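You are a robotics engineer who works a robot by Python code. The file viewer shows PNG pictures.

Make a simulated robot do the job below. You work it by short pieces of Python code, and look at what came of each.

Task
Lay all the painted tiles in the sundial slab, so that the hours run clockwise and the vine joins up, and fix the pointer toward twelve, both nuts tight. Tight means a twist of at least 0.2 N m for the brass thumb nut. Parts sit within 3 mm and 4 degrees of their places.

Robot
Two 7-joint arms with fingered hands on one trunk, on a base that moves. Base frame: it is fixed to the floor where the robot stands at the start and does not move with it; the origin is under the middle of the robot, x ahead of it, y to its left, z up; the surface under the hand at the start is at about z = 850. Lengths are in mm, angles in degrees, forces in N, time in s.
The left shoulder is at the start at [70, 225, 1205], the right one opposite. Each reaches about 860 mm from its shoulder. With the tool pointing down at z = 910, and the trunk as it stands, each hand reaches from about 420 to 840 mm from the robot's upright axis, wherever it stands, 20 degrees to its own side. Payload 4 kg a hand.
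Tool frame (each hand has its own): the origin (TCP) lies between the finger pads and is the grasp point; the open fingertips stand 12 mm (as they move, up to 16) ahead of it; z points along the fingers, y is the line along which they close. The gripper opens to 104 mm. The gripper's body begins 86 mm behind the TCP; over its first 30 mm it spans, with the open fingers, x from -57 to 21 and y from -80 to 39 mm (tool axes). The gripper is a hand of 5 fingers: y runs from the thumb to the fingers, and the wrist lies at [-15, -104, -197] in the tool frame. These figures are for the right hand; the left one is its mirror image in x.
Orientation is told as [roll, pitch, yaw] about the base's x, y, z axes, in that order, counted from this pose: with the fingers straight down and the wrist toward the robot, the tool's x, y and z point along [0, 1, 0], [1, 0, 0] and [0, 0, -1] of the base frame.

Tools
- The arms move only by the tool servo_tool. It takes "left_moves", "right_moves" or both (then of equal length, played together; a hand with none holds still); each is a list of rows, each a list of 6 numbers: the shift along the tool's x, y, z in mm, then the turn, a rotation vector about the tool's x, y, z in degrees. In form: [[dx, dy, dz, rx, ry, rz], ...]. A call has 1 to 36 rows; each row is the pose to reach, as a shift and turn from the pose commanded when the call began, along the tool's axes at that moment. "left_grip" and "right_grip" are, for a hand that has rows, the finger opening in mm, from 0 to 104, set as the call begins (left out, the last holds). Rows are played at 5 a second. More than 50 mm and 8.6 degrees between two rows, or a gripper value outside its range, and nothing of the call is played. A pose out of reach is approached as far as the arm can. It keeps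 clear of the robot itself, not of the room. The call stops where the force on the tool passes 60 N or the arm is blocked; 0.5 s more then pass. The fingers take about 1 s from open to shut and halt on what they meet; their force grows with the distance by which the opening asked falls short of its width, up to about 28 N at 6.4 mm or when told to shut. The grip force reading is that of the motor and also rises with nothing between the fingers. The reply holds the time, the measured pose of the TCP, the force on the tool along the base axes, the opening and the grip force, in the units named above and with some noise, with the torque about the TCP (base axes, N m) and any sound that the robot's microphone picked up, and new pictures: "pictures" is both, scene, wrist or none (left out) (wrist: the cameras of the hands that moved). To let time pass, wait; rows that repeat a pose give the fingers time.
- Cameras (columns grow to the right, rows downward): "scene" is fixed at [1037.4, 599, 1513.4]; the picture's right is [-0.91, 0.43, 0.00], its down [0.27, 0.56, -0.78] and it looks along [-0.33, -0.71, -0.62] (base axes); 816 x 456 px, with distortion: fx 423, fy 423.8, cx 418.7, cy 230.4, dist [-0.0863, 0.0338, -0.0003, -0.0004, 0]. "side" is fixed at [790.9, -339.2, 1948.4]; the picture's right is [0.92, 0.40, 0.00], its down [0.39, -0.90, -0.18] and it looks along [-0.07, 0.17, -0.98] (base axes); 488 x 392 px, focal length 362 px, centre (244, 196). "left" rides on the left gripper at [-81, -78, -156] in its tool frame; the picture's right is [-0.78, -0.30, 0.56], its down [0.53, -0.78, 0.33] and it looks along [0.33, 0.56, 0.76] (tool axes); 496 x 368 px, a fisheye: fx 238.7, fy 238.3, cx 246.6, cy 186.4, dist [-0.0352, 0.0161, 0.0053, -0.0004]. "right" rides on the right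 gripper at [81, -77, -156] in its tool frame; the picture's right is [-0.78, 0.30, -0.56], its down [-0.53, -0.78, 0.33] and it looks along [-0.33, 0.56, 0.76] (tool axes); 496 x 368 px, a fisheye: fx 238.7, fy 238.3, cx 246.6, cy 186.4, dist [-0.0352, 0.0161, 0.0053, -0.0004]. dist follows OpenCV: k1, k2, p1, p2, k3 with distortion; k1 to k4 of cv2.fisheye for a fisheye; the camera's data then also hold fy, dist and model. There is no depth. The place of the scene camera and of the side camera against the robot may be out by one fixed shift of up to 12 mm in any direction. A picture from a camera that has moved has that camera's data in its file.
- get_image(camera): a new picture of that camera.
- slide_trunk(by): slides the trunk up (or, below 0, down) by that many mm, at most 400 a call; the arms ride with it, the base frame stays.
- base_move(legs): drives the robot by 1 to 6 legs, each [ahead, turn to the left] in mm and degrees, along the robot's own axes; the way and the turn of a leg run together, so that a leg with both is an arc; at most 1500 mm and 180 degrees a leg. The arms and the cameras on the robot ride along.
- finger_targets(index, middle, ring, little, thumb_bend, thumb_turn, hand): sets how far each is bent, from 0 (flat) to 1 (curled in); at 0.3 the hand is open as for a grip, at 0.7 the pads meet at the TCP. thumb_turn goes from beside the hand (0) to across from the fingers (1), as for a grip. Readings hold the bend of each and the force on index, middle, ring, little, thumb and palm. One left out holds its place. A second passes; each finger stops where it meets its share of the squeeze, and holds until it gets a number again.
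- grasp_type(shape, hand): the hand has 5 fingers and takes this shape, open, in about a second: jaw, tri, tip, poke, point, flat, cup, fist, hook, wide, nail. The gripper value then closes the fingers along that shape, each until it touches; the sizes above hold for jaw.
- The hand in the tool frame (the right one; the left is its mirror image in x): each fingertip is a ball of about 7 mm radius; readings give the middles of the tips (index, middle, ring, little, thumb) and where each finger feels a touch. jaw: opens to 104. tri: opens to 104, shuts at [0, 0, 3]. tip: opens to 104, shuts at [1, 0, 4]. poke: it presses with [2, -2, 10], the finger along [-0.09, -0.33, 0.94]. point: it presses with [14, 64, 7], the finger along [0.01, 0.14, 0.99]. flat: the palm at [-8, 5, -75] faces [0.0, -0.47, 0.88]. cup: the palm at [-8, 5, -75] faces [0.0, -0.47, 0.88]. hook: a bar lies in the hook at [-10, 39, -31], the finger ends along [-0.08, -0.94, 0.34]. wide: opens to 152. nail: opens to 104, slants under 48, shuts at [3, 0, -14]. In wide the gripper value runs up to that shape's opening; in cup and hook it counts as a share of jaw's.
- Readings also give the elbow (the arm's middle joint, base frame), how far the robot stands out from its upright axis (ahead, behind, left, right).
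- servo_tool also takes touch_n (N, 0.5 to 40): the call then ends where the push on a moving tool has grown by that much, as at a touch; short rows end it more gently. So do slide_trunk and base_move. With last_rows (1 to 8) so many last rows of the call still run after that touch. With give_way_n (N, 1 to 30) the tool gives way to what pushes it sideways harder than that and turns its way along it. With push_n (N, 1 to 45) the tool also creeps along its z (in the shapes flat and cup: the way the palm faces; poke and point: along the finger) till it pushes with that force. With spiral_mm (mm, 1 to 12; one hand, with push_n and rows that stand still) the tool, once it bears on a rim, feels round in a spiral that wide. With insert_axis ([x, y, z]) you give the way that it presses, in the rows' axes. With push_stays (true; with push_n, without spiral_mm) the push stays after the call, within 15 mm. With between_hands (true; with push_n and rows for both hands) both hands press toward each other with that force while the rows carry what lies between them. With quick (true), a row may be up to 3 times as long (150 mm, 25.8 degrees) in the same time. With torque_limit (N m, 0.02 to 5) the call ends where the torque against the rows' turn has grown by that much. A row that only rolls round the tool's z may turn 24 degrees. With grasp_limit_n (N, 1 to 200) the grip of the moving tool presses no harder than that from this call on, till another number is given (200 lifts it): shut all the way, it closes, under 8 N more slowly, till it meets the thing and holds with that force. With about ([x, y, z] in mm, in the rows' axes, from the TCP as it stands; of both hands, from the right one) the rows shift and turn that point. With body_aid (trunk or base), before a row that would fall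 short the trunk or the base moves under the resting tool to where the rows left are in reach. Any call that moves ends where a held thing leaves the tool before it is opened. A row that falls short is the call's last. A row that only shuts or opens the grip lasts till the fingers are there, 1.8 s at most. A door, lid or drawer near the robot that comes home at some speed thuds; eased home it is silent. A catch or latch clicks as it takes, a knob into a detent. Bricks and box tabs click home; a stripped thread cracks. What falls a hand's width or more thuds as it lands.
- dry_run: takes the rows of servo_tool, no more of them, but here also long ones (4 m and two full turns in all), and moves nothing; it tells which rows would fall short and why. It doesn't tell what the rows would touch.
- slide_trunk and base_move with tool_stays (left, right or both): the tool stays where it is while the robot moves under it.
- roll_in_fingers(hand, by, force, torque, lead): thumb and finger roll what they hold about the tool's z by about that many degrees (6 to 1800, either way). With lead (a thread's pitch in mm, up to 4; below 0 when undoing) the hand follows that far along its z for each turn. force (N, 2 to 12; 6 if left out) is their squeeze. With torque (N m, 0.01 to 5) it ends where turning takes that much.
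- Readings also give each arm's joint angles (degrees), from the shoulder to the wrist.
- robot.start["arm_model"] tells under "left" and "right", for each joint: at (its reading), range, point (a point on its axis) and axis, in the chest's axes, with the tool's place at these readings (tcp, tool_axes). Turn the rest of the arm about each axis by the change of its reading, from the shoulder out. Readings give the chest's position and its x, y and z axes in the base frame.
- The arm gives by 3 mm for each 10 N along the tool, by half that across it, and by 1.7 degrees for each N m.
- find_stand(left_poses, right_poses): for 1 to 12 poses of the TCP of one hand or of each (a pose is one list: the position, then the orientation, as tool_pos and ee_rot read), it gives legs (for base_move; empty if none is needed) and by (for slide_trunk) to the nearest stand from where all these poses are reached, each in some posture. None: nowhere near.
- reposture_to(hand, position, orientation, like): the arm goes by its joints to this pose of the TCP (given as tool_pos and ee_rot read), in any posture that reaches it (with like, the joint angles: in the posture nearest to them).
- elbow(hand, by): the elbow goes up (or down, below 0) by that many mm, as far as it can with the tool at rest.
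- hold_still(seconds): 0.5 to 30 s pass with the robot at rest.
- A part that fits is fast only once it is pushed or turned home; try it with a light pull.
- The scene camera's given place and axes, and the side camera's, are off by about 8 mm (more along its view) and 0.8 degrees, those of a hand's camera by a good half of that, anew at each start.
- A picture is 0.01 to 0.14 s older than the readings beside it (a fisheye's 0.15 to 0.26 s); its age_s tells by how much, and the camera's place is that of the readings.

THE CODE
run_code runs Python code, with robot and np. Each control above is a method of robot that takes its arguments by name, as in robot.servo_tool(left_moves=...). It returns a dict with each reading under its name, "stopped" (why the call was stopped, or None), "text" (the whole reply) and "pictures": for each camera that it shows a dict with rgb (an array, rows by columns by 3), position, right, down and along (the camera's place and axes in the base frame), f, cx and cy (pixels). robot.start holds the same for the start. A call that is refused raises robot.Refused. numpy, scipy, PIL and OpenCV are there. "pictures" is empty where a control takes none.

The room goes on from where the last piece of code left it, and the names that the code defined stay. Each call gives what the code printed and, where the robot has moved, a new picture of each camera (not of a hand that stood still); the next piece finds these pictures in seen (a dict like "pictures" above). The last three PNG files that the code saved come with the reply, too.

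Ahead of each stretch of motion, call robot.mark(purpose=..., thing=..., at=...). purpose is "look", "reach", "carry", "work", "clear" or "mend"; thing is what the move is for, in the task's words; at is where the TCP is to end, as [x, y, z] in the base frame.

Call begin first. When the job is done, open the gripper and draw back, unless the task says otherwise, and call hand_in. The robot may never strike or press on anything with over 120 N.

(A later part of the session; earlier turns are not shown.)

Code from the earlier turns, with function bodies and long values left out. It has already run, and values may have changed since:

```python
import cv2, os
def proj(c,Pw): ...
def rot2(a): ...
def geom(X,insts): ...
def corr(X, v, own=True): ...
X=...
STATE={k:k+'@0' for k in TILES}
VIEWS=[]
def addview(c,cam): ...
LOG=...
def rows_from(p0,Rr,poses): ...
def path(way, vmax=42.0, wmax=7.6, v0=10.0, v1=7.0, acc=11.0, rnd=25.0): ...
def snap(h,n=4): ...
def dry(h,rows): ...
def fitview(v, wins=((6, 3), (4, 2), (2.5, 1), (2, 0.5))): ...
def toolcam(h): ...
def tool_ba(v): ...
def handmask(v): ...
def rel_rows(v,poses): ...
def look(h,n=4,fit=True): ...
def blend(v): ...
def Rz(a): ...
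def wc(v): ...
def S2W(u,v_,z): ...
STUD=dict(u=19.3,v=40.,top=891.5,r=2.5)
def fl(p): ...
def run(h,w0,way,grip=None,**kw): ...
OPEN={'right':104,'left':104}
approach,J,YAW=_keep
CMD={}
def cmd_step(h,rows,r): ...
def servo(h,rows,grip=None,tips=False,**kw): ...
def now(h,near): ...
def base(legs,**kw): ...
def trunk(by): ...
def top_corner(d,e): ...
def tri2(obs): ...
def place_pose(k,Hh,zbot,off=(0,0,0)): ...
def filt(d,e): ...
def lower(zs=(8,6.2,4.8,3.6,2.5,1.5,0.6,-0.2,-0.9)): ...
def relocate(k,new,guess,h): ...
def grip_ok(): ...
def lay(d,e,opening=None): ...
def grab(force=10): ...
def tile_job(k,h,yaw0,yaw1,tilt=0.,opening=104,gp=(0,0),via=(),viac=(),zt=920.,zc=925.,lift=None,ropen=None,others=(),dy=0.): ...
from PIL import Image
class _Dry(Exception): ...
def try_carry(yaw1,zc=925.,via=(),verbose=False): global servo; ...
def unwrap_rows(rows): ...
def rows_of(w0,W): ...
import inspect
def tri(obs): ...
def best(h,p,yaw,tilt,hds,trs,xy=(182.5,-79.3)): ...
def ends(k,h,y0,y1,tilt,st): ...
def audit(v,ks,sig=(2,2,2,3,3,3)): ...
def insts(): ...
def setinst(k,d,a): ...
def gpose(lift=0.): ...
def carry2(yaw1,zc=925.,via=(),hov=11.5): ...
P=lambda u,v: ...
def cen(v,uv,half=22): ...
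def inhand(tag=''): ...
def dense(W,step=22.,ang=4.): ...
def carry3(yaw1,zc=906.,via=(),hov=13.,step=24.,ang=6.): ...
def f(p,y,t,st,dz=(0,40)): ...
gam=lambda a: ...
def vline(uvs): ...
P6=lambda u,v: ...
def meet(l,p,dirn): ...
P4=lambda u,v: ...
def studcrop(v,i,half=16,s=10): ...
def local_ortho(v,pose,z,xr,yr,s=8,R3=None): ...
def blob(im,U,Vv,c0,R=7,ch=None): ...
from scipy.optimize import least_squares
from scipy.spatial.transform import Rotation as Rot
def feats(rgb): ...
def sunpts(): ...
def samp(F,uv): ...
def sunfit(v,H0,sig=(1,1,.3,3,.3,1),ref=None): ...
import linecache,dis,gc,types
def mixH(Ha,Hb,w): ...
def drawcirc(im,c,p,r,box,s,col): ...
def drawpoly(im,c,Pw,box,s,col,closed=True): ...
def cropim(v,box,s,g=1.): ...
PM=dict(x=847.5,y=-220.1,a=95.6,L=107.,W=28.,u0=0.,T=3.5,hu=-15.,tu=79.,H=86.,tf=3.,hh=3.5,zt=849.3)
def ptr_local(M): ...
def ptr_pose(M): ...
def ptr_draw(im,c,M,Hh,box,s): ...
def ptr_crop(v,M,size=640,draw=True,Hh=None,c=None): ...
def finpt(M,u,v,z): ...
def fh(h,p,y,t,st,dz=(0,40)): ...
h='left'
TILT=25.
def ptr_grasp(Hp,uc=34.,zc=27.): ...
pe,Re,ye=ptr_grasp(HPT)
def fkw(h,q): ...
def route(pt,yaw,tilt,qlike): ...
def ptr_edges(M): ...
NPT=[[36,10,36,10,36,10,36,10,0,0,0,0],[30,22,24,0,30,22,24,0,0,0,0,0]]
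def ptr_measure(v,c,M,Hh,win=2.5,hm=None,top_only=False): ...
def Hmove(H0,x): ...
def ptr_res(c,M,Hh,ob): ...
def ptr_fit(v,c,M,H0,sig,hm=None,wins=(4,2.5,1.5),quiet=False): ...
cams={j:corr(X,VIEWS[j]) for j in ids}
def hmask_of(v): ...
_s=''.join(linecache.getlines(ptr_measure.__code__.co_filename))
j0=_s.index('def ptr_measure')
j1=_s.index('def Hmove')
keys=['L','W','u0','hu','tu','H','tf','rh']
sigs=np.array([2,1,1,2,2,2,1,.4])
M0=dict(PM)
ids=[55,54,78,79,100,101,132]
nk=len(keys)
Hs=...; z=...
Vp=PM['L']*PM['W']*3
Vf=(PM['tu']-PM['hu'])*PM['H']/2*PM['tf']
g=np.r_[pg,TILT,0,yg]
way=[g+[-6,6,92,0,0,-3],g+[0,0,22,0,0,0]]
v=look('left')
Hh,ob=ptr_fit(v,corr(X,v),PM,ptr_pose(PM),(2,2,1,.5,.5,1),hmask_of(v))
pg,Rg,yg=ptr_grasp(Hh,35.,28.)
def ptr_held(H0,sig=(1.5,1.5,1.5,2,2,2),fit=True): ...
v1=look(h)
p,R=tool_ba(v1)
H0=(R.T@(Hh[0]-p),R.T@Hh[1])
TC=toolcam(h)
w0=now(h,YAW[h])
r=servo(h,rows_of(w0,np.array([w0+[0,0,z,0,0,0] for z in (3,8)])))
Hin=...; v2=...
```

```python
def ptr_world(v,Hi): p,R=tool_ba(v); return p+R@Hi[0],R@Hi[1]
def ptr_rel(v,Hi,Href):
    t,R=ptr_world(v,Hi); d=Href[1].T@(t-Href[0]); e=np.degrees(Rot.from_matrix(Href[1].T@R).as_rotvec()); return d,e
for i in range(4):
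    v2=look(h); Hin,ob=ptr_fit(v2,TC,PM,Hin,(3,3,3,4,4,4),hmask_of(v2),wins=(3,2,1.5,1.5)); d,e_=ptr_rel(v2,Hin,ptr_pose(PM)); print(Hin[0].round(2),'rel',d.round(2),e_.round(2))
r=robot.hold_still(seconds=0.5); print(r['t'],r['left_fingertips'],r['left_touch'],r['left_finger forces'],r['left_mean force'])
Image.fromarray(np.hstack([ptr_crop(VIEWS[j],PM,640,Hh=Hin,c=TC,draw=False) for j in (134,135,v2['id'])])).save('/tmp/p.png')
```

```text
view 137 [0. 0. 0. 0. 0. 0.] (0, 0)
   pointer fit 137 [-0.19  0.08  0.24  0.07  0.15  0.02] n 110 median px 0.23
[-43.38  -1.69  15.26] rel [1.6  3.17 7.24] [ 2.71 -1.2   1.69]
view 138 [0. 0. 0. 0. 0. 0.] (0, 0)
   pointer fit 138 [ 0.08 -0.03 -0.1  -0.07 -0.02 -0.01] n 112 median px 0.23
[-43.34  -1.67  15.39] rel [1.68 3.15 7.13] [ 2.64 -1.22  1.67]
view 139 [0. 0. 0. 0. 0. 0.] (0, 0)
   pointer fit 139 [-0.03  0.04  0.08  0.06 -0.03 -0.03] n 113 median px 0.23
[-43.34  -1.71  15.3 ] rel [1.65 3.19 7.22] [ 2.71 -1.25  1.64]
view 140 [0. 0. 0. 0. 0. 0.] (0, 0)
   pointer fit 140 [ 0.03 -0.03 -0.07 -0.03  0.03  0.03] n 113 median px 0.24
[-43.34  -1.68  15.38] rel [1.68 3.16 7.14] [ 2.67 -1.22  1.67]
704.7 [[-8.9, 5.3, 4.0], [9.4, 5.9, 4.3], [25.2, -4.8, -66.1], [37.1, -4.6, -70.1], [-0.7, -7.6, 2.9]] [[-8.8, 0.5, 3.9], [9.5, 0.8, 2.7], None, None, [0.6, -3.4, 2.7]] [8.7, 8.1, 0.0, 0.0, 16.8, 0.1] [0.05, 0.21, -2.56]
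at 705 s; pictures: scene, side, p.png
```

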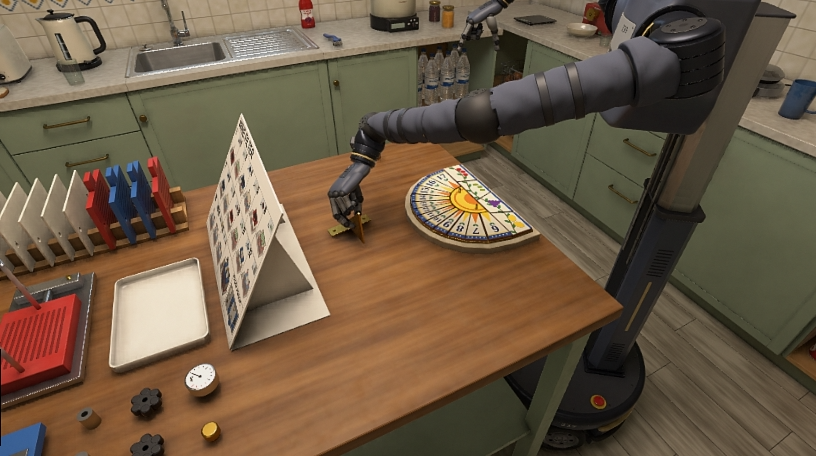

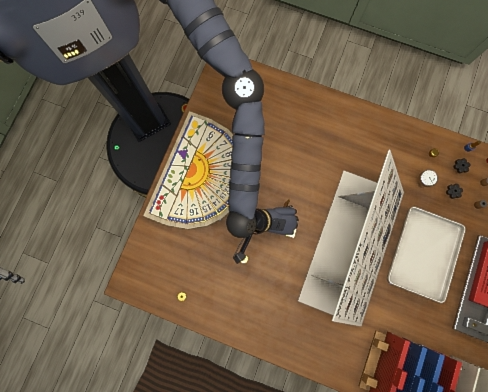

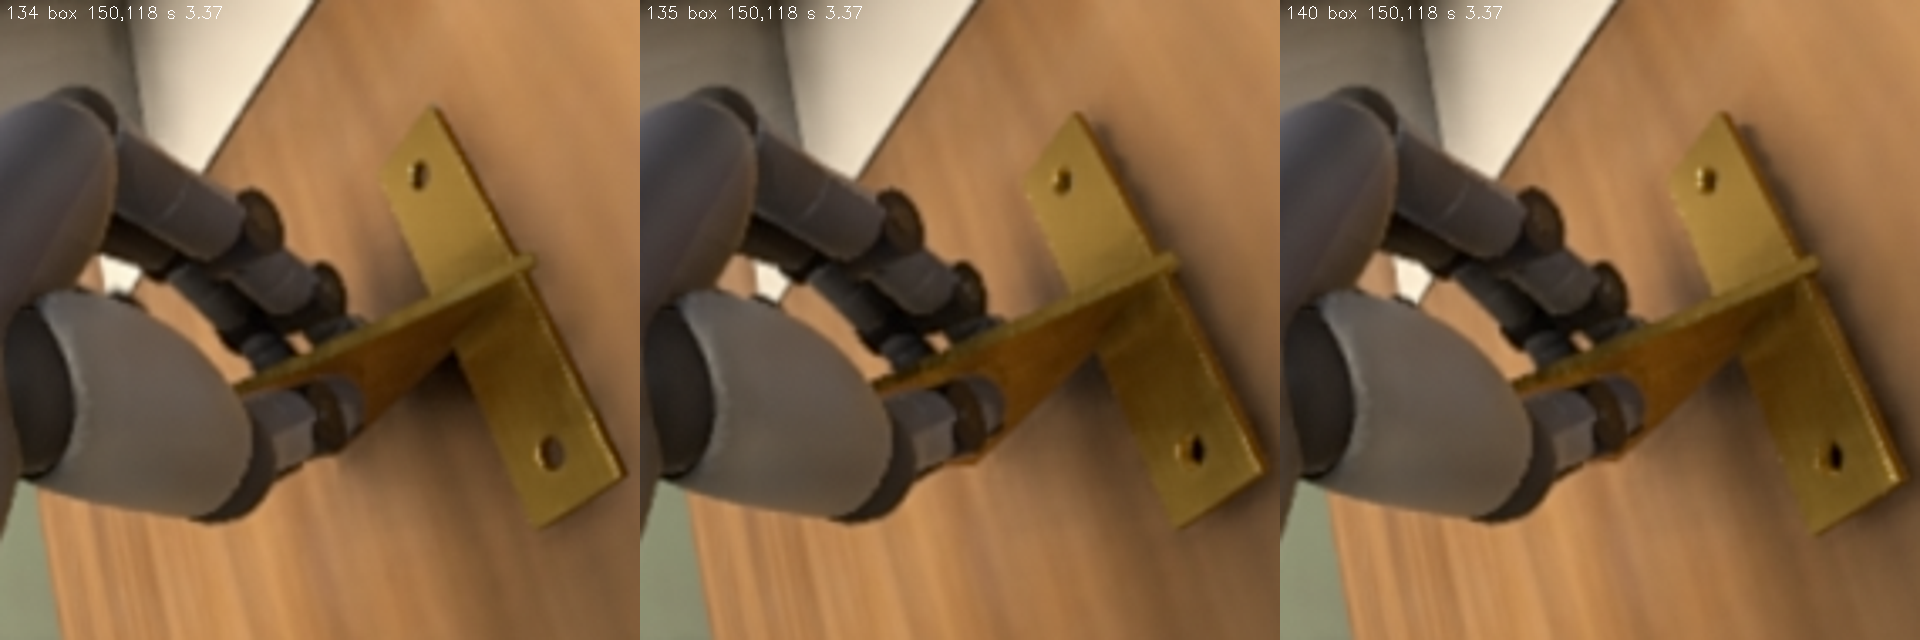

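```python
R00=np.array([[0,1,0],[1,0,0],[0,0,-1.]]).T
def toway(p,R,yaw):
    e_=Rot.from_matrix(R@R00.T).as_euler('xyz',degrees=True); e_[2]=yaw+((e_[2]-yaw+180)%360-180); return np.r_[p,e_]
def ptr_place(z,off=(0,0,0)):
    Rp=Rz(X['sa']+off[2]); tp=np.r_[S2W(STUD['u']+off[0],off[1],0)[:2],879.2+z]; R=Rp@Hin[1].T; return tp-R@Hin[0],R
HPT=(np.r_[S2W(STUD['u'],0,0)[:2],879.2],Rz(X['sa']))
w0=now(h,YAW[h]); e=toway(*ptr_place(17.),-88); print(w0.round(1),e.round(1))
way=[np.r_[w0[:2],938,w0[3:]],e+[0,0,12,0,0,0],e]
W=dense([w0]+list(path([w0]+way,rnd=25)),24.,5.)
t=dry(h,rows_of(w0,np.vstack([W,e-[0,0,18,0,0,0]])))['text']; print(len(W),t[:200]); assert t.startswith('every')
robot.mark(purpose='carry',thing='pointer',at=fl(ptr_place(0)[0]))
r=servo(h,rows_of(w0,W)); YAW[h]=e[5]; print(r['left_joint angles'],r['left_touch'])
def ptr_view(size=1000):
    global Hin
    v=addview(snap(h,4),h); blend(v); v['mask']=handmask(v)
    Hin,ob=ptr_fit(v,TC,PM,Hin,(3,3,3,4,4,4),hmask_of(v),wins=(3,2,1.5,1.5))
    pl,f1,f2,ho=ptr_local(PM); m=np.zeros((368,496),np.uint8)
    for V_ in (np.vstack([pl,pl*[1,1,0]]),np.vstack([f1,f2])): cv2.fillConvexPoly(m,cv2.convexHull(proj(TC,V_@Hin[1].T+Hin[0]).round().astype(np.int32)),1)
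    v['mask']=v['mask']|(cv2.dilate(m,np.ones((11,11),np.uint8))>0)
    print('view',v['id'],fitview(v)); d,e_=ptr_rel(v,Hin,HPT); print('   pointer vs place',d.round(2),e_.round(2),'in hand',Hin[0].round(2))
    c=corr(X,v); Hw_=ptr_world(v,Hin); uv=proj(c,np.vstack([pl,f1[[0,2]]])@Hw_[1].T+Hw_[0]); mm=(uv.max(0)+uv.min(0))/2; half=int((uv.max(0)-uv.min(0)).max()/2+14)
    box=np.r_[mm.astype(int)-half,mm.astype(int)+half]; s=size/(2*half); im=cropim(v,box,s,0.8); raw=im.copy(); ptr_draw(im,c,PM,Hw_,box,s)
    for sg in (1,-1):
        p_=S2W(STUD['u'],sg*40,0)
        for z in (879.2,STUD['top']): drawcirc(im,c,(p_[0],p_[1],z),2.8,box,s,(255,60,60))
    Image.fromarray(np.hstack([im,raw])).save('/tmp/p.png'); return v,d,e_
v,d,e_=ptr_view(900)
```

```text
[ 843.5 -186.5  889.1   25.1    0.2    6.4] [ 579.3 -163.3  927.9   24.    -2.4  -89.4]
24 every row is in reach
left fingertips at the last pose, as now bent (base frame): [[571.0, -167.0, 902.0], [589.0, -169.0, 910.0], [575.0, -155.0, 980.0], [584.0, -154.0, 989.0], [580.0, -155.0, 907.0
t=712.1 left pos [578.9, -163.7, 928.0] rot [24.1, -2.6, -89.2] F [0.4, -0.7, -2.2] gap 0.0 ff [8.5, 7.3, 0.1, 0.0, 15.8, 0.1] | stopped: None
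[76.1, 38.7, -120.2, 127.1, 5.4, -62.1, 59.7] [[-8.0, 0.1, 2.8], [10.7, 0.7, 3.0], None, None, [0.3, -3.1, 2.8]]
Traceback (most recent call last):
  File "code144", line 27, in <module>
    v,d,e_=ptr_view(900)
           ~~~~~~~~^^^^^
  File "code144", line 15, in ptr_view
    v=addview(snap(h,4),h); blend(v); v['mask']=handmask(v)
                            ~~~~~^^^
  File "code23", line 4, in blend
    pc,R=tool_from_cam(v,h); L=v['read']; p=0.2*pc+0.55*np.array(L[h+'_tool_pos'])+0.25*tool_fk(h,L)[0]
                               ~^^^^^^^^
KeyError: 'read'
at 713 s; pictures: scene, left, side
```

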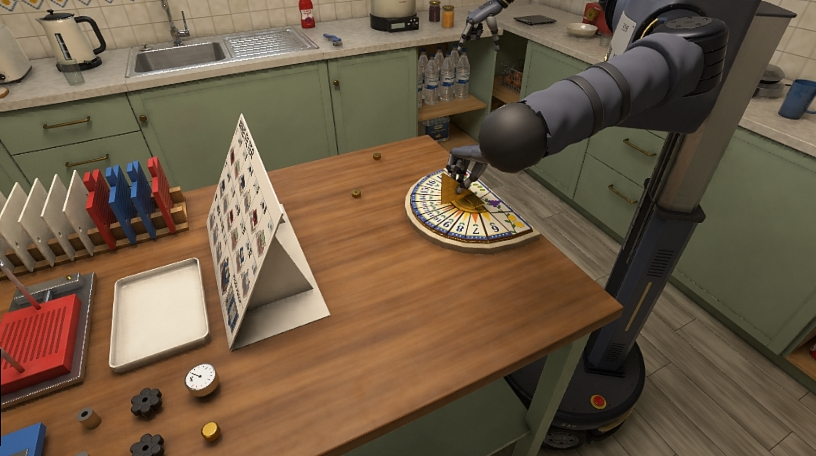

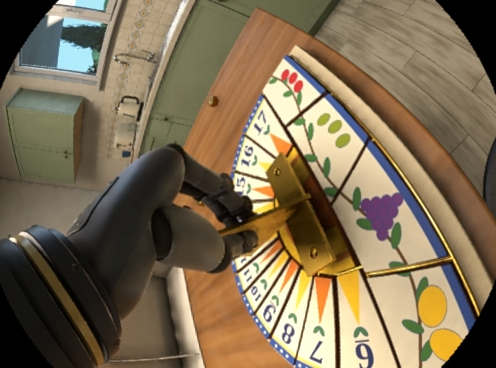

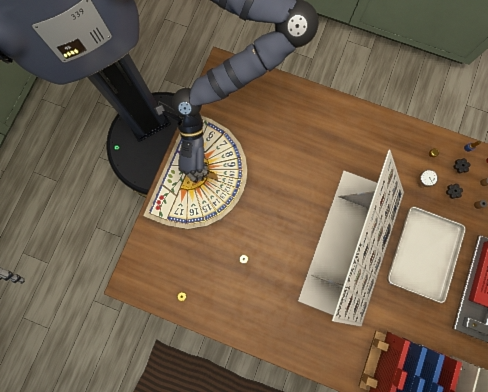

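```python
_s=''.join(linecache.getlines('code144')); j0=_s.index('def ptr_view'); j1=_s.index('v,d,e_=ptr_view')
exec(_s[j0:j1].replace("v=addview(snap(h,4),h); blend(v)","v=addview(snap(h,4),h); v['read']=LOG[-1]; blend(v)"))
VIEWS.pop() if 'read' not in VIEWS[-1] else None
v,d,e_=ptr_view(900)
```

```text
pointer fit 141 [-1.57  1.72  0.93  1.68 -6.58  0.88] n 93 median px 0.22
view 141 (array([ 1.42,  0.87, -0.35,  0.17, -0.11, -0.03]), (949, 0.2))
   pointer vs place [-2.91  1.88 16.82] [ 1.32 -6.75  1.05] in hand [-44.41  -3.32  13.81]
at 715 s; pictures: p.png
```

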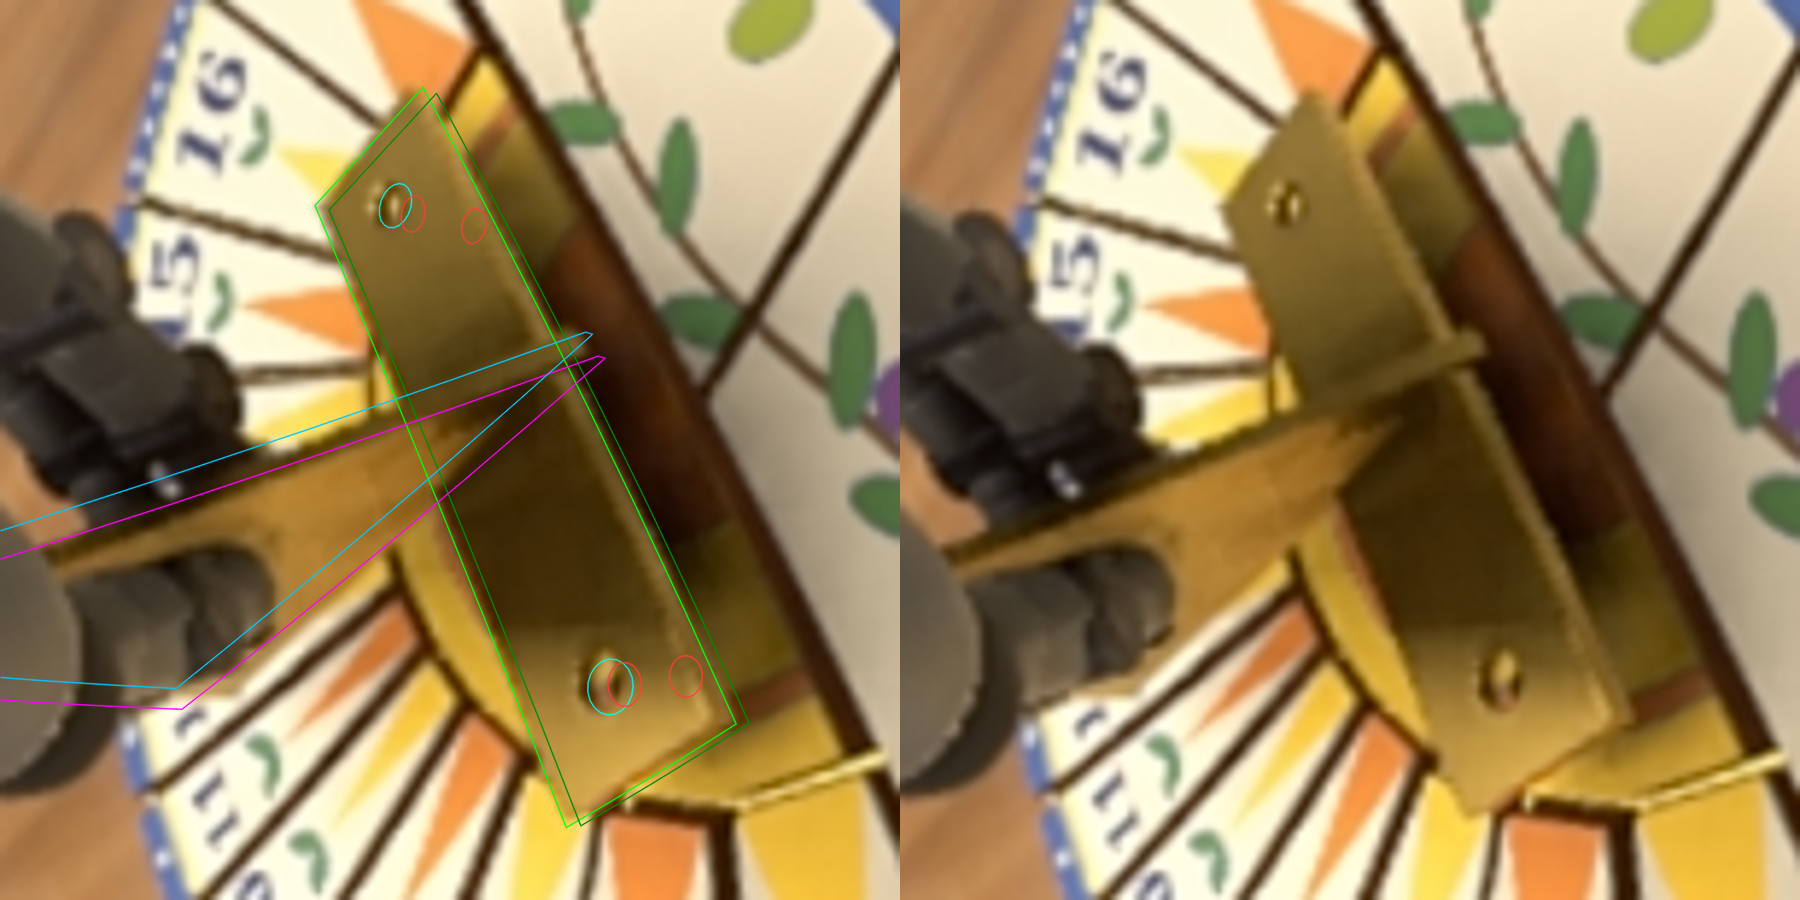

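```python
Hbad=Hin
H0=(np.array([-43.34,-1.68,15.38]),None)
Hin,ob=ptr_fit(VIEWS[140],TC,PM,Hbad,(3,3,3,6,6,6),hmask_of(VIEWS[140]),wins=(5,4,3,2,1.5,1.5)); print(Hin[0]); H140=Hin
box=np.array([215,140,350,290]); ims=[]
for j in (140,141):
    im=cropim(VIEWS[j],box,7,0.7); ptr_draw(im,TC,PM,Hin,box,7); ims.append(im)
Image.fromarray(np.hstack(ims)).save('/tmp/p.png')
Image.fromarray(np.hstack([cropim(VIEWS[j],box,7,0.7) for j in (140,141)])).save('/tmp/p2.png')
print(ptr_rel(VIEWS[141],Hin,HPT))
```

```text
pointer fit 140 [ 1.35 -1.7  -0.9  -1.6   6.56 -0.83] n 113 median px 0.24
[-43.37985416  -1.74406237  15.21182883]
(array([-1.43657225,  0.22414633, 16.04846346]), array([-0.29276735, -0.19747556,  0.20454919]))
at 715 s; pictures: p.png, p2.png
```

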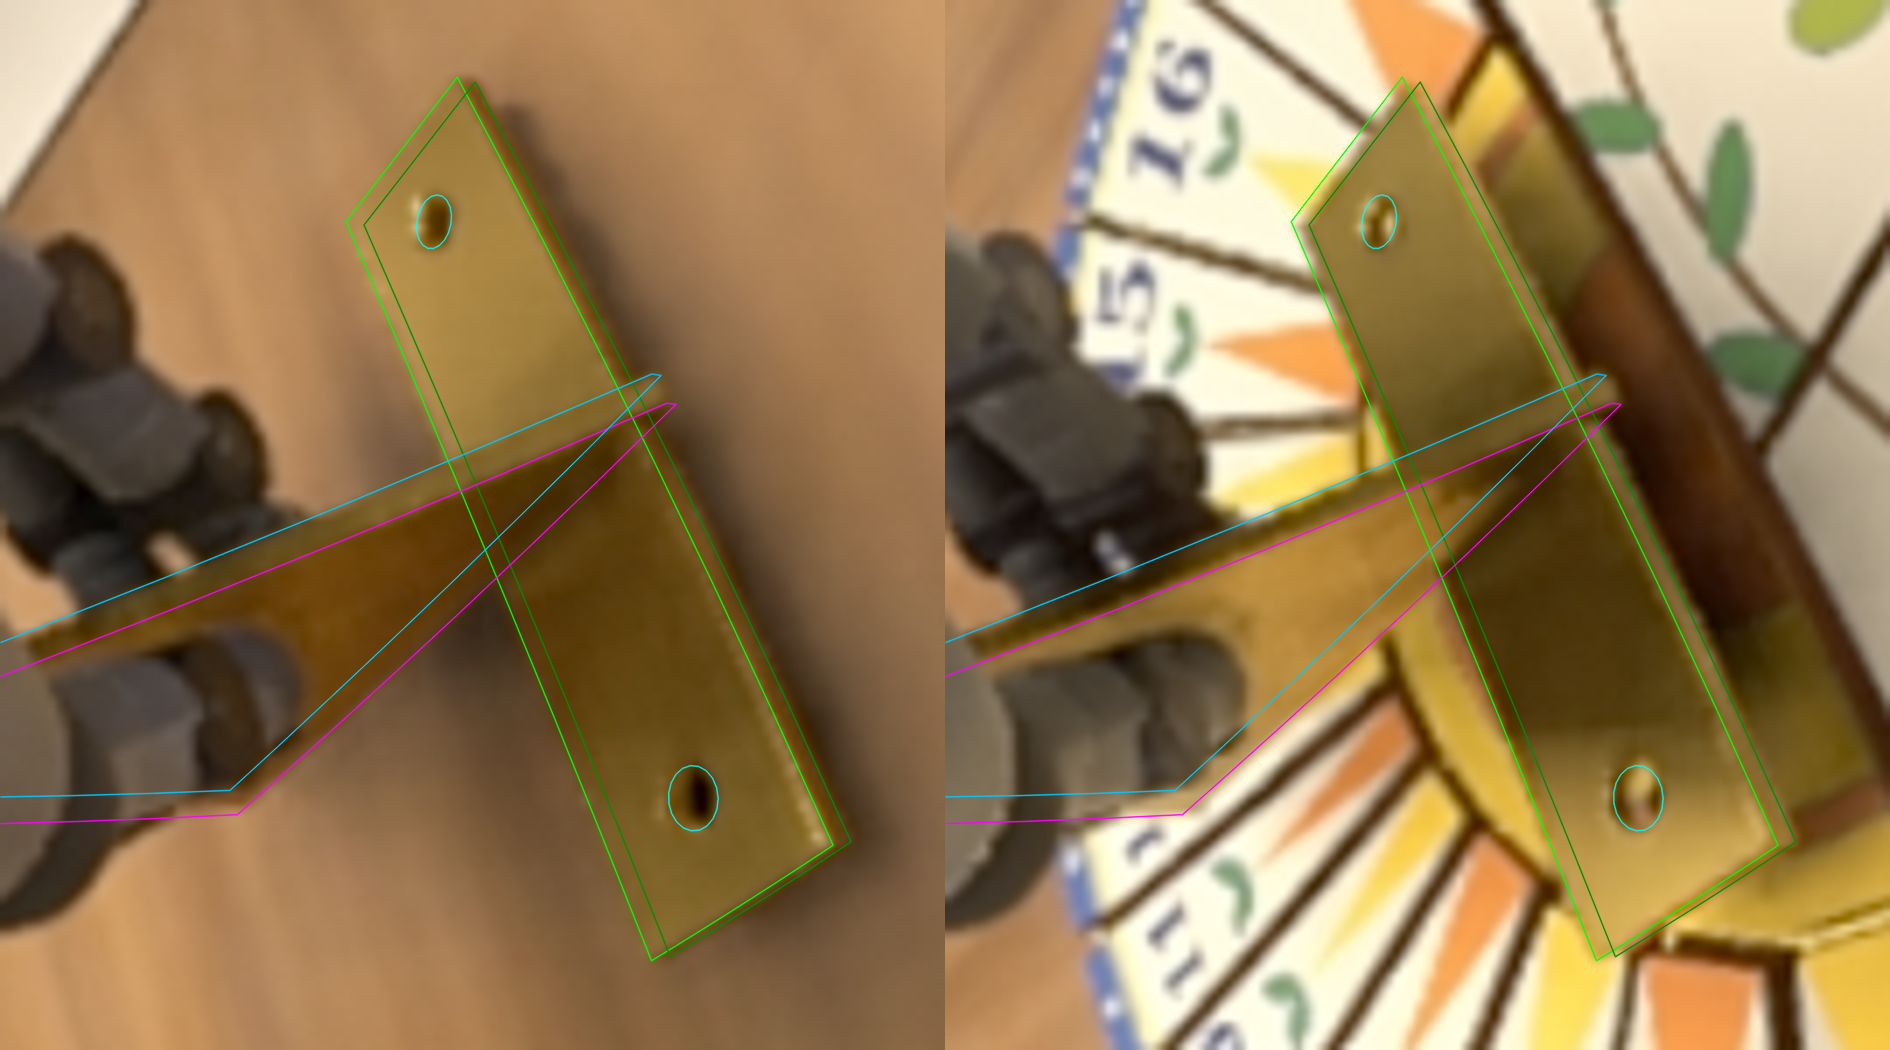

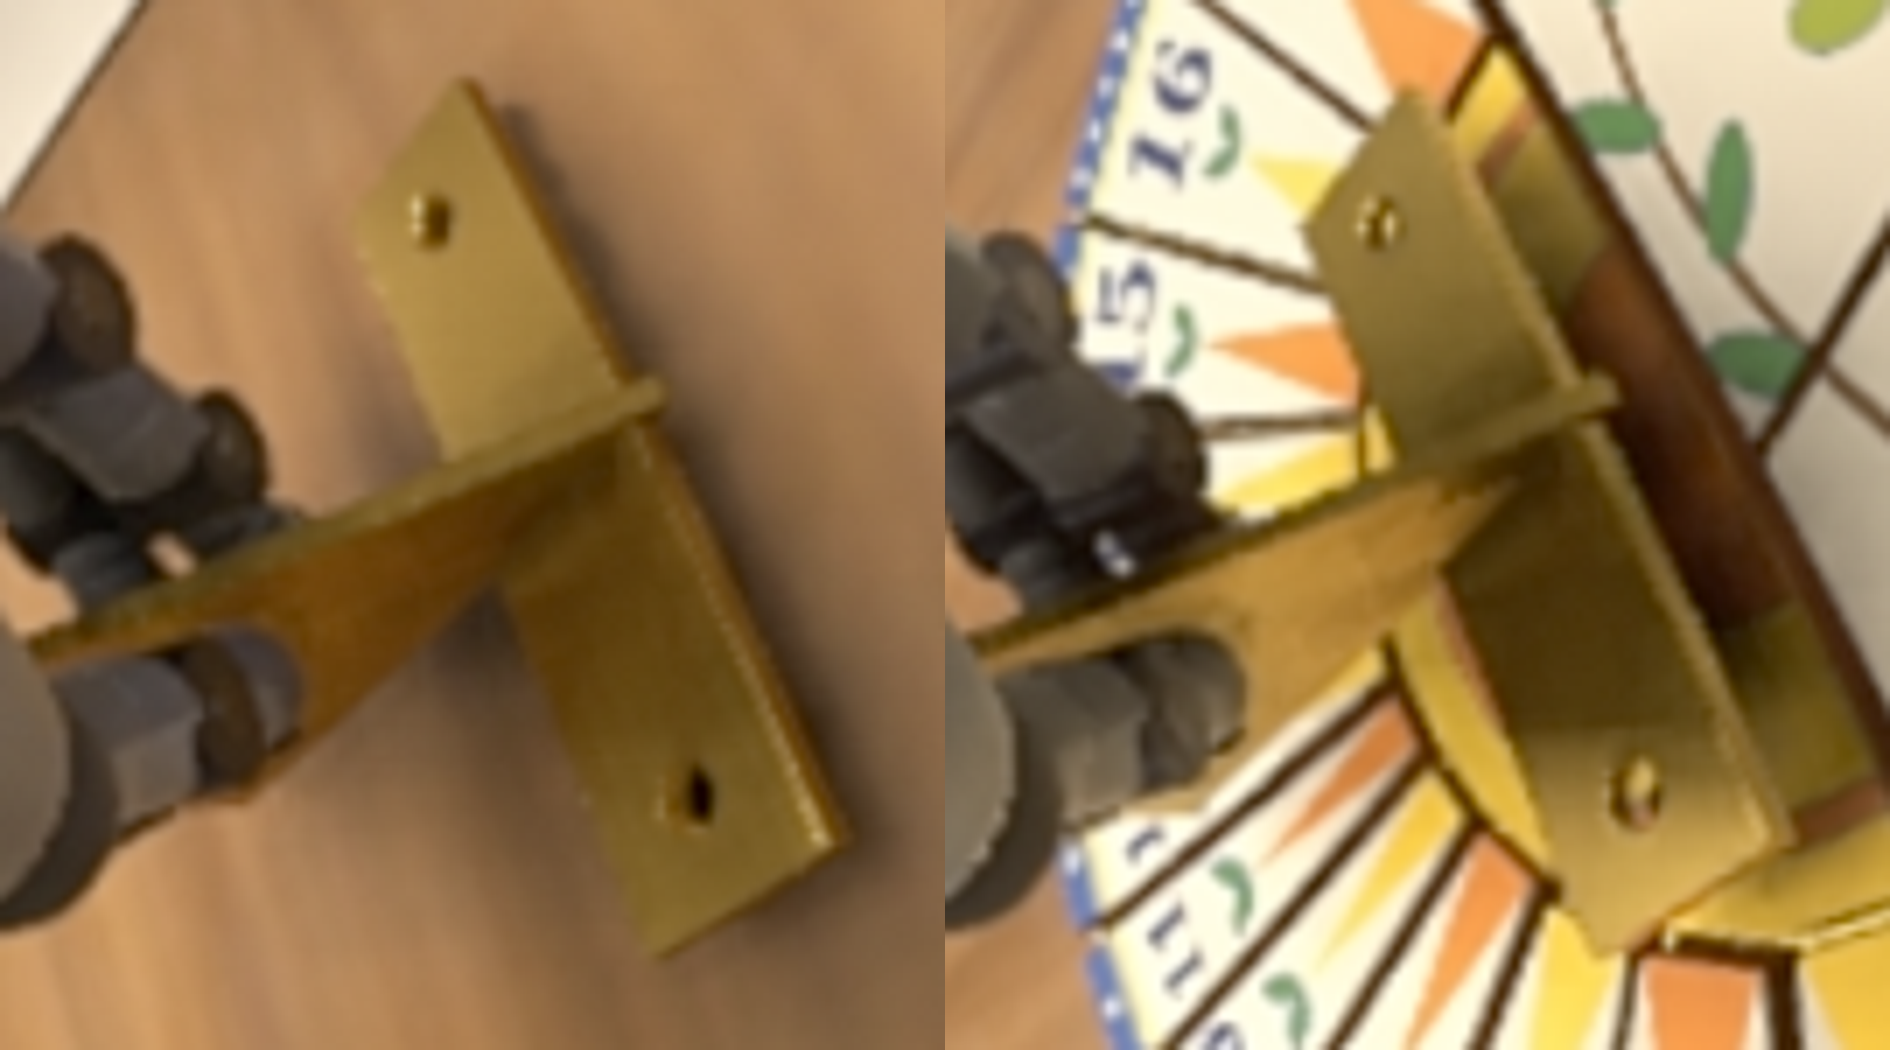

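```python
Hin=H140; v=VIEWS[141]
r=servo(h,rel_rows(v,[ptr_place(z,(-0.15,0,0)) for z in (15.8,15,14.1,13.2,12.3,11.3,10,8,6,4.2,2.8,1.7,0.8,0,-0.8)]),touch_n=2.5)
def ptr_view2(Hi=None,size=900,fit=False):
    v=addview(snap(h,4),h); v['read']=LOG[-1]; blend(v); v['mask']=handmask(v); Hi=Hi or Hin
    pl,f1,f2,ho=ptr_local(PM); m=np.zeros((368,496),np.uint8)
    for V_ in (np.vstack([pl,pl*[1,1,0]]),np.vstack([f1,f2])): cv2.fillConvexPoly(m,cv2.convexHull(proj(TC,V_@Hi[1].T+Hi[0]).round().astype(np.int32)),1)
    v['mask']=v['mask']|(cv2.dilate(m,np.ones((15,15),np.uint8))>0)
    print('view',v['id'],fitview(v)); d,e_=ptr_rel(v,Hi,HPT); print('   pointer (as held) vs place',d.round(2),e_.round(2))
    c=corr(X,v); box=np.array([215,140,350,290]); s=7; im=cropim(v,box,s,0.7); raw=im.copy(); ptr_draw(im,TC,PM,Hi,box,s)
    for sg in (1,-1):
        p_=S2W(STUD['u'],sg*40,0)
        for z in (882.2,STUD['top']): drawcirc(im,c,(p_[0],p_[1],z),2.8,box,s,(255,60,60))
    Image.fromarray(np.hstack([im,raw])).save('/tmp/p.png'); return v,d,e_
v,d,e_=ptr_view2(); print(r['left_moment'])
```

```text
t=720.7 left pos [580.6, -163.7, 913.6] rot [24.1, -2.0, -89.4] F [0.2, 0.1, -1.9] gap 0.0 ff [8.0, 8.1, 0.0, 0.0, 16.1, 0.0] | stopped: stopped in row 14 (left hand): the force on the tool changed by as much as was asked; the commanded pose now lies on the row's line, as far along as the tool got
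view 142 (array([ 0.51, -0.15, -0.13,  0.06, -0.11,  0.03]), (796, 0.19))
   pointer (as held) vs place [-0.07 -0.23  2.68] [ 0.37 -0.   -0.09]
[-0.05, -0.03, -0.01]
at 721 s; pictures: scene, left, side, p.png
```

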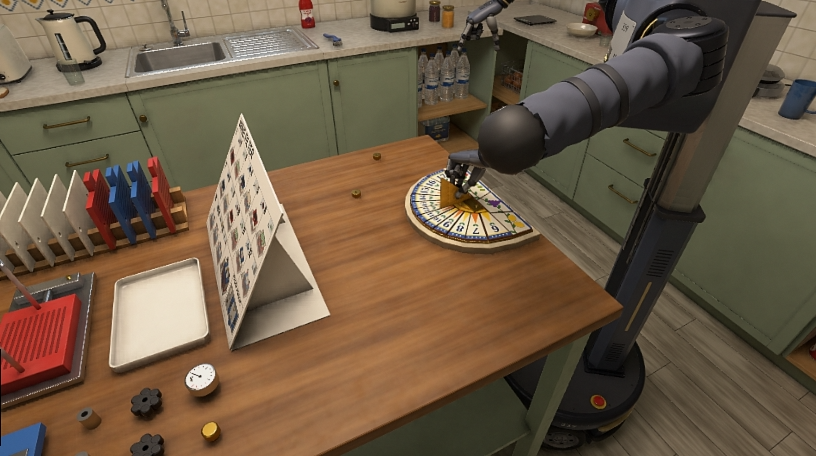

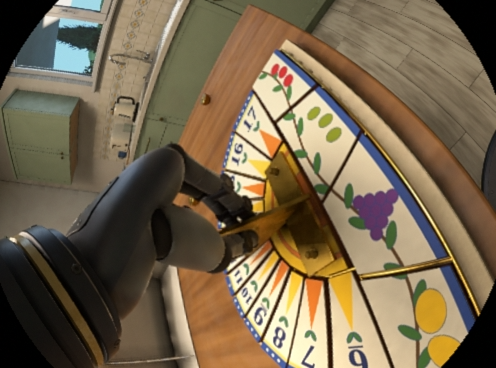

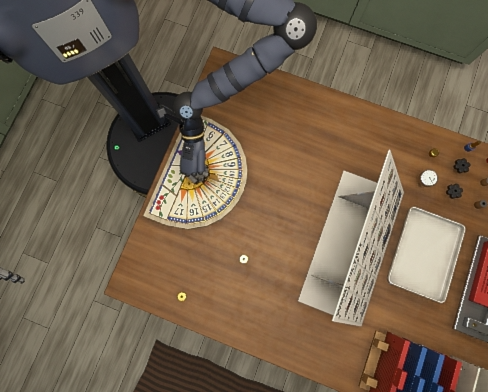

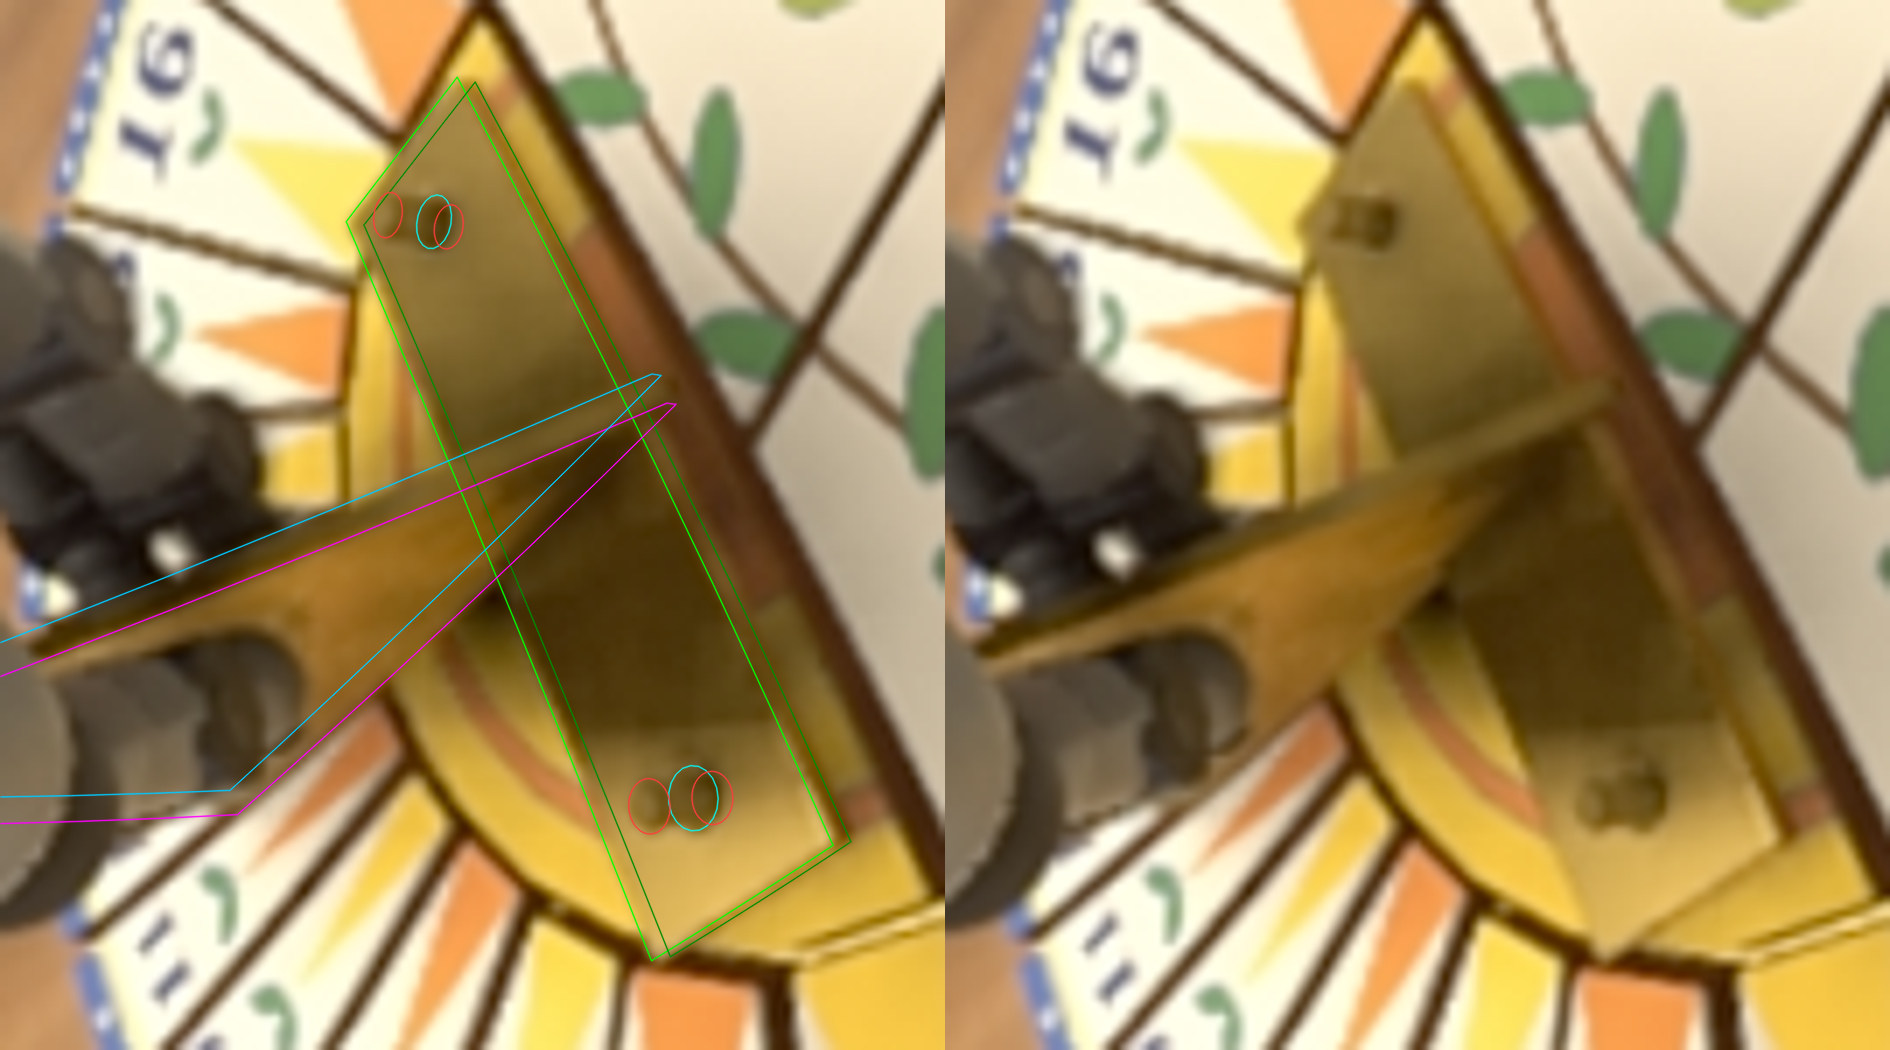

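```python
w0=now(h,YAW[h]); r=servo(h,rows_of(w0,np.array([w0+[0,0,-z,0,0,0] for z in (1.2,2.3,3.0,3.0,3.0)]))); print(r.get('left_mean force'),r['left_moment'])
v,d,e_=ptr_view2()
```

```text
t=724.5 left pos [580.8, -164.2, 913.5] rot [23.9, -2.1, -89.4] F [0.1, 0.6, 4.1] gap 0.0 ff [8.8, 7.8, 0.0, 0.0, 17.7, 0.0] | stopped: None
[0.34, 1.32, 4.31] [-0.05, -0.02, 0.0]
view 143 (array([ 0.95,  0.39, -0.25,  0.15, -0.01, -0.02]), (792, 0.2))
   pointer (as held) vs place [0.02 0.09 2.07] [ 0.25 -0.12 -0.05]
at 725 s; pictures: scene, side, p.png
```

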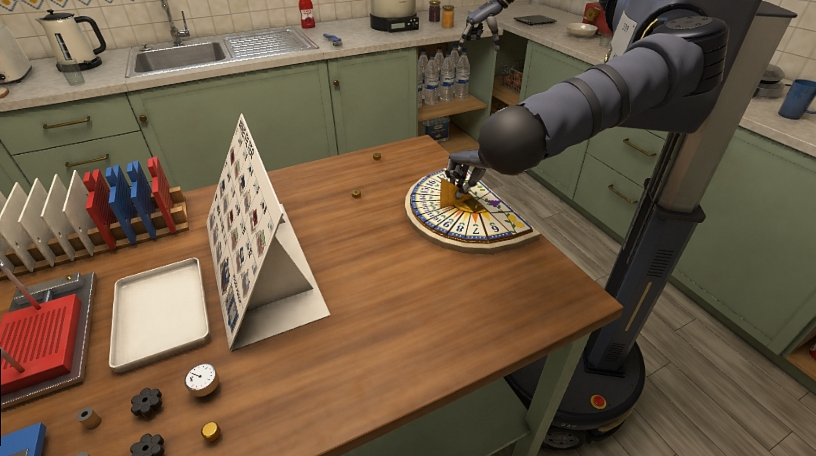

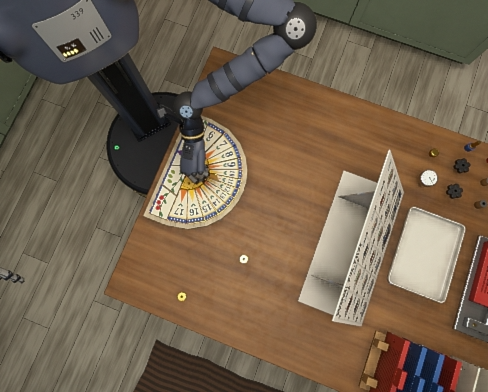

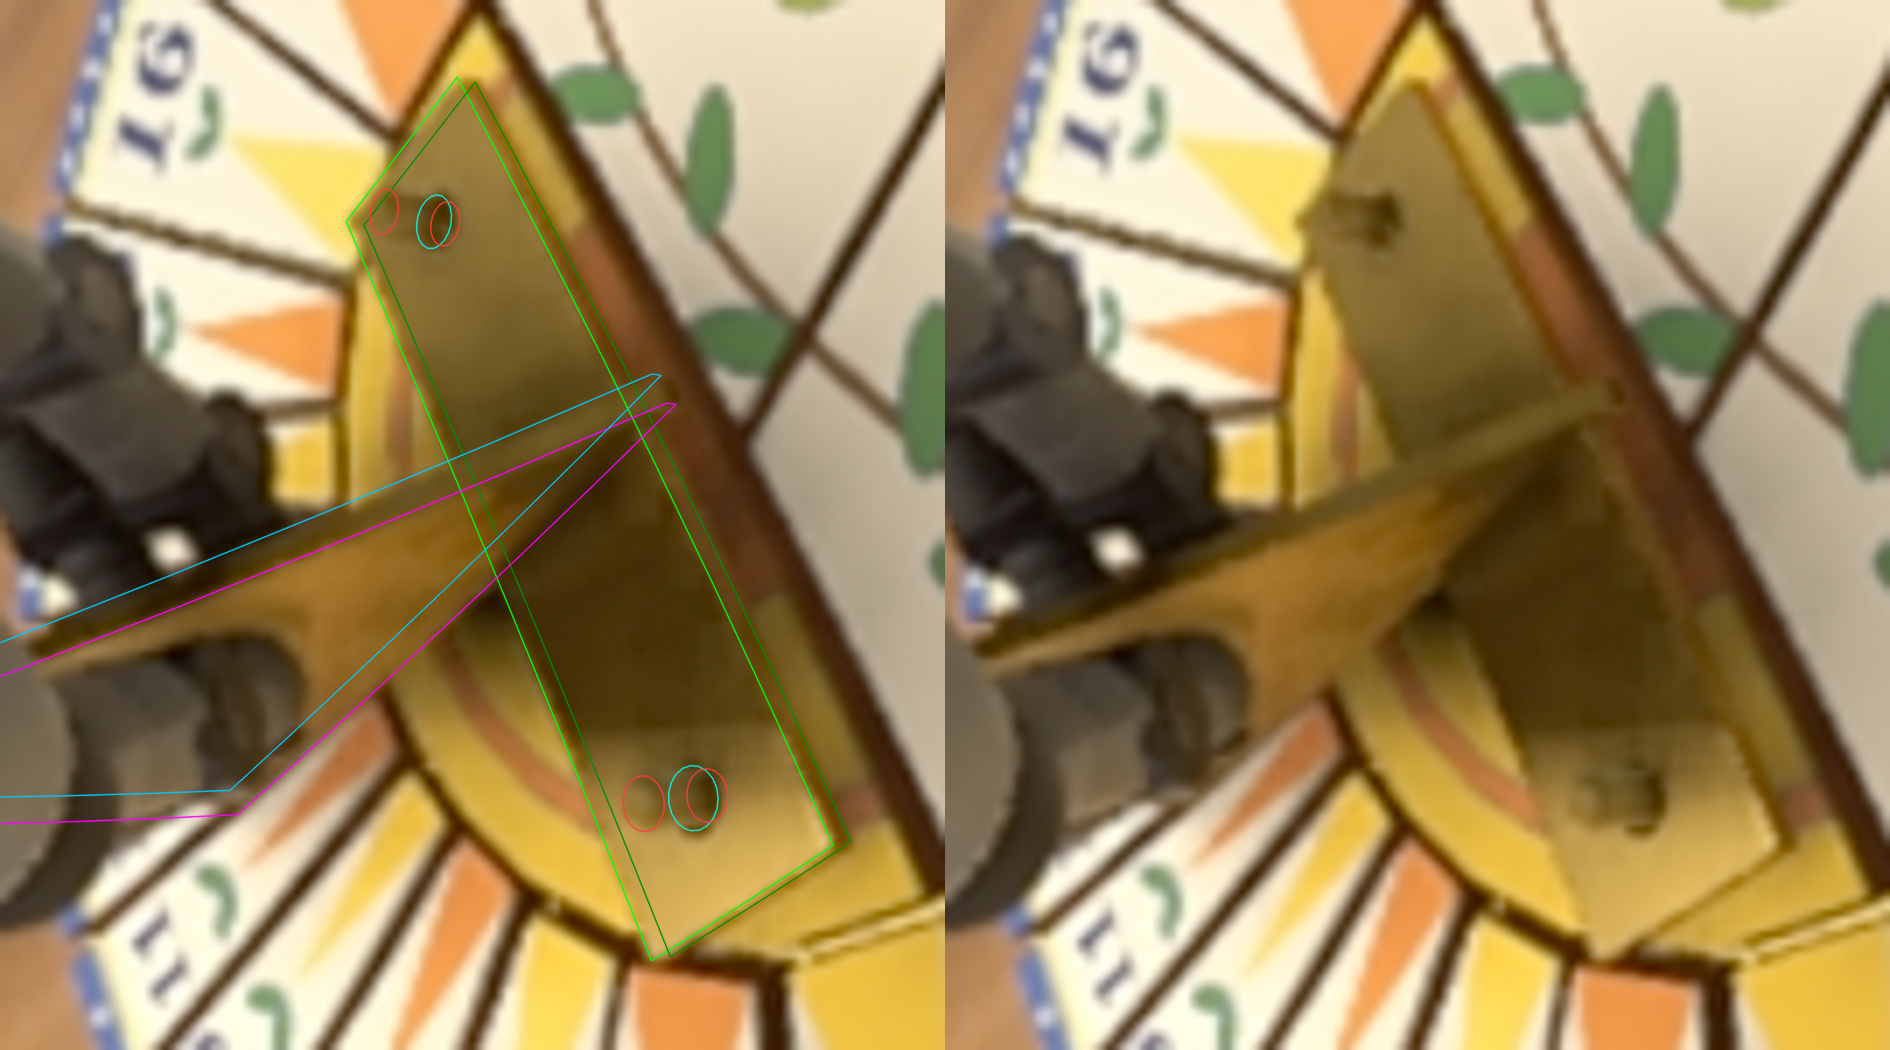

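```python
pose_s=np.array([X['sx'],X['sy'],X['sa']]); ims=[]
for j in (131,141,143,132):
    im,U,Vv=local_ortho(VIEWS[j],pose_s,879.2,(-25,105),(-85,85),s=5); im=(255*(np.clip(im,0,255)/255)**.75).astype(np.uint8).copy()
    for k,V_ in geom(X,[STATE[k] for k in STATE]).items():
        Vl=(V_[:,:2]-pose_s[:2])@rot2(pose_s[2]); cv2.polylines(im,[(np.c_[(85-Vl[:,1]),(105-Vl[:,0])]*5*16-8).round().astype(np.int32)],True,(0,255,0) if 'sun' not in k else (255,0,255),1,cv2.LINE_AA,4)
    for r_ in (25.3,47.3,51.6): cv2.circle(im,(int(85*5*16-8),int(105*5*16-8)),int(r_*5*16),(0,255,255),1,cv2.LINE_AA,4)
    c=corr(X,VIEWS[j]); dv=(np.array(c['position'])-np.r_[S2W(30,0,0)[:2],879.2]); print(j,(dv[:2]@rot2(pose_s[2])/dv[2]).round(2))
    ims.append(im)
Image.fromarray(np.vstack([np.hstack(ims[:2]),np.hstack(ims[2:])])).save('/tmp/p.png')
```

```text
131 [0.49 0.81]
141 [-0.79  0.57]
143 [-0.85  0.62]
132 [0.13 0.17]
at 725 s; pictures: p.png
```

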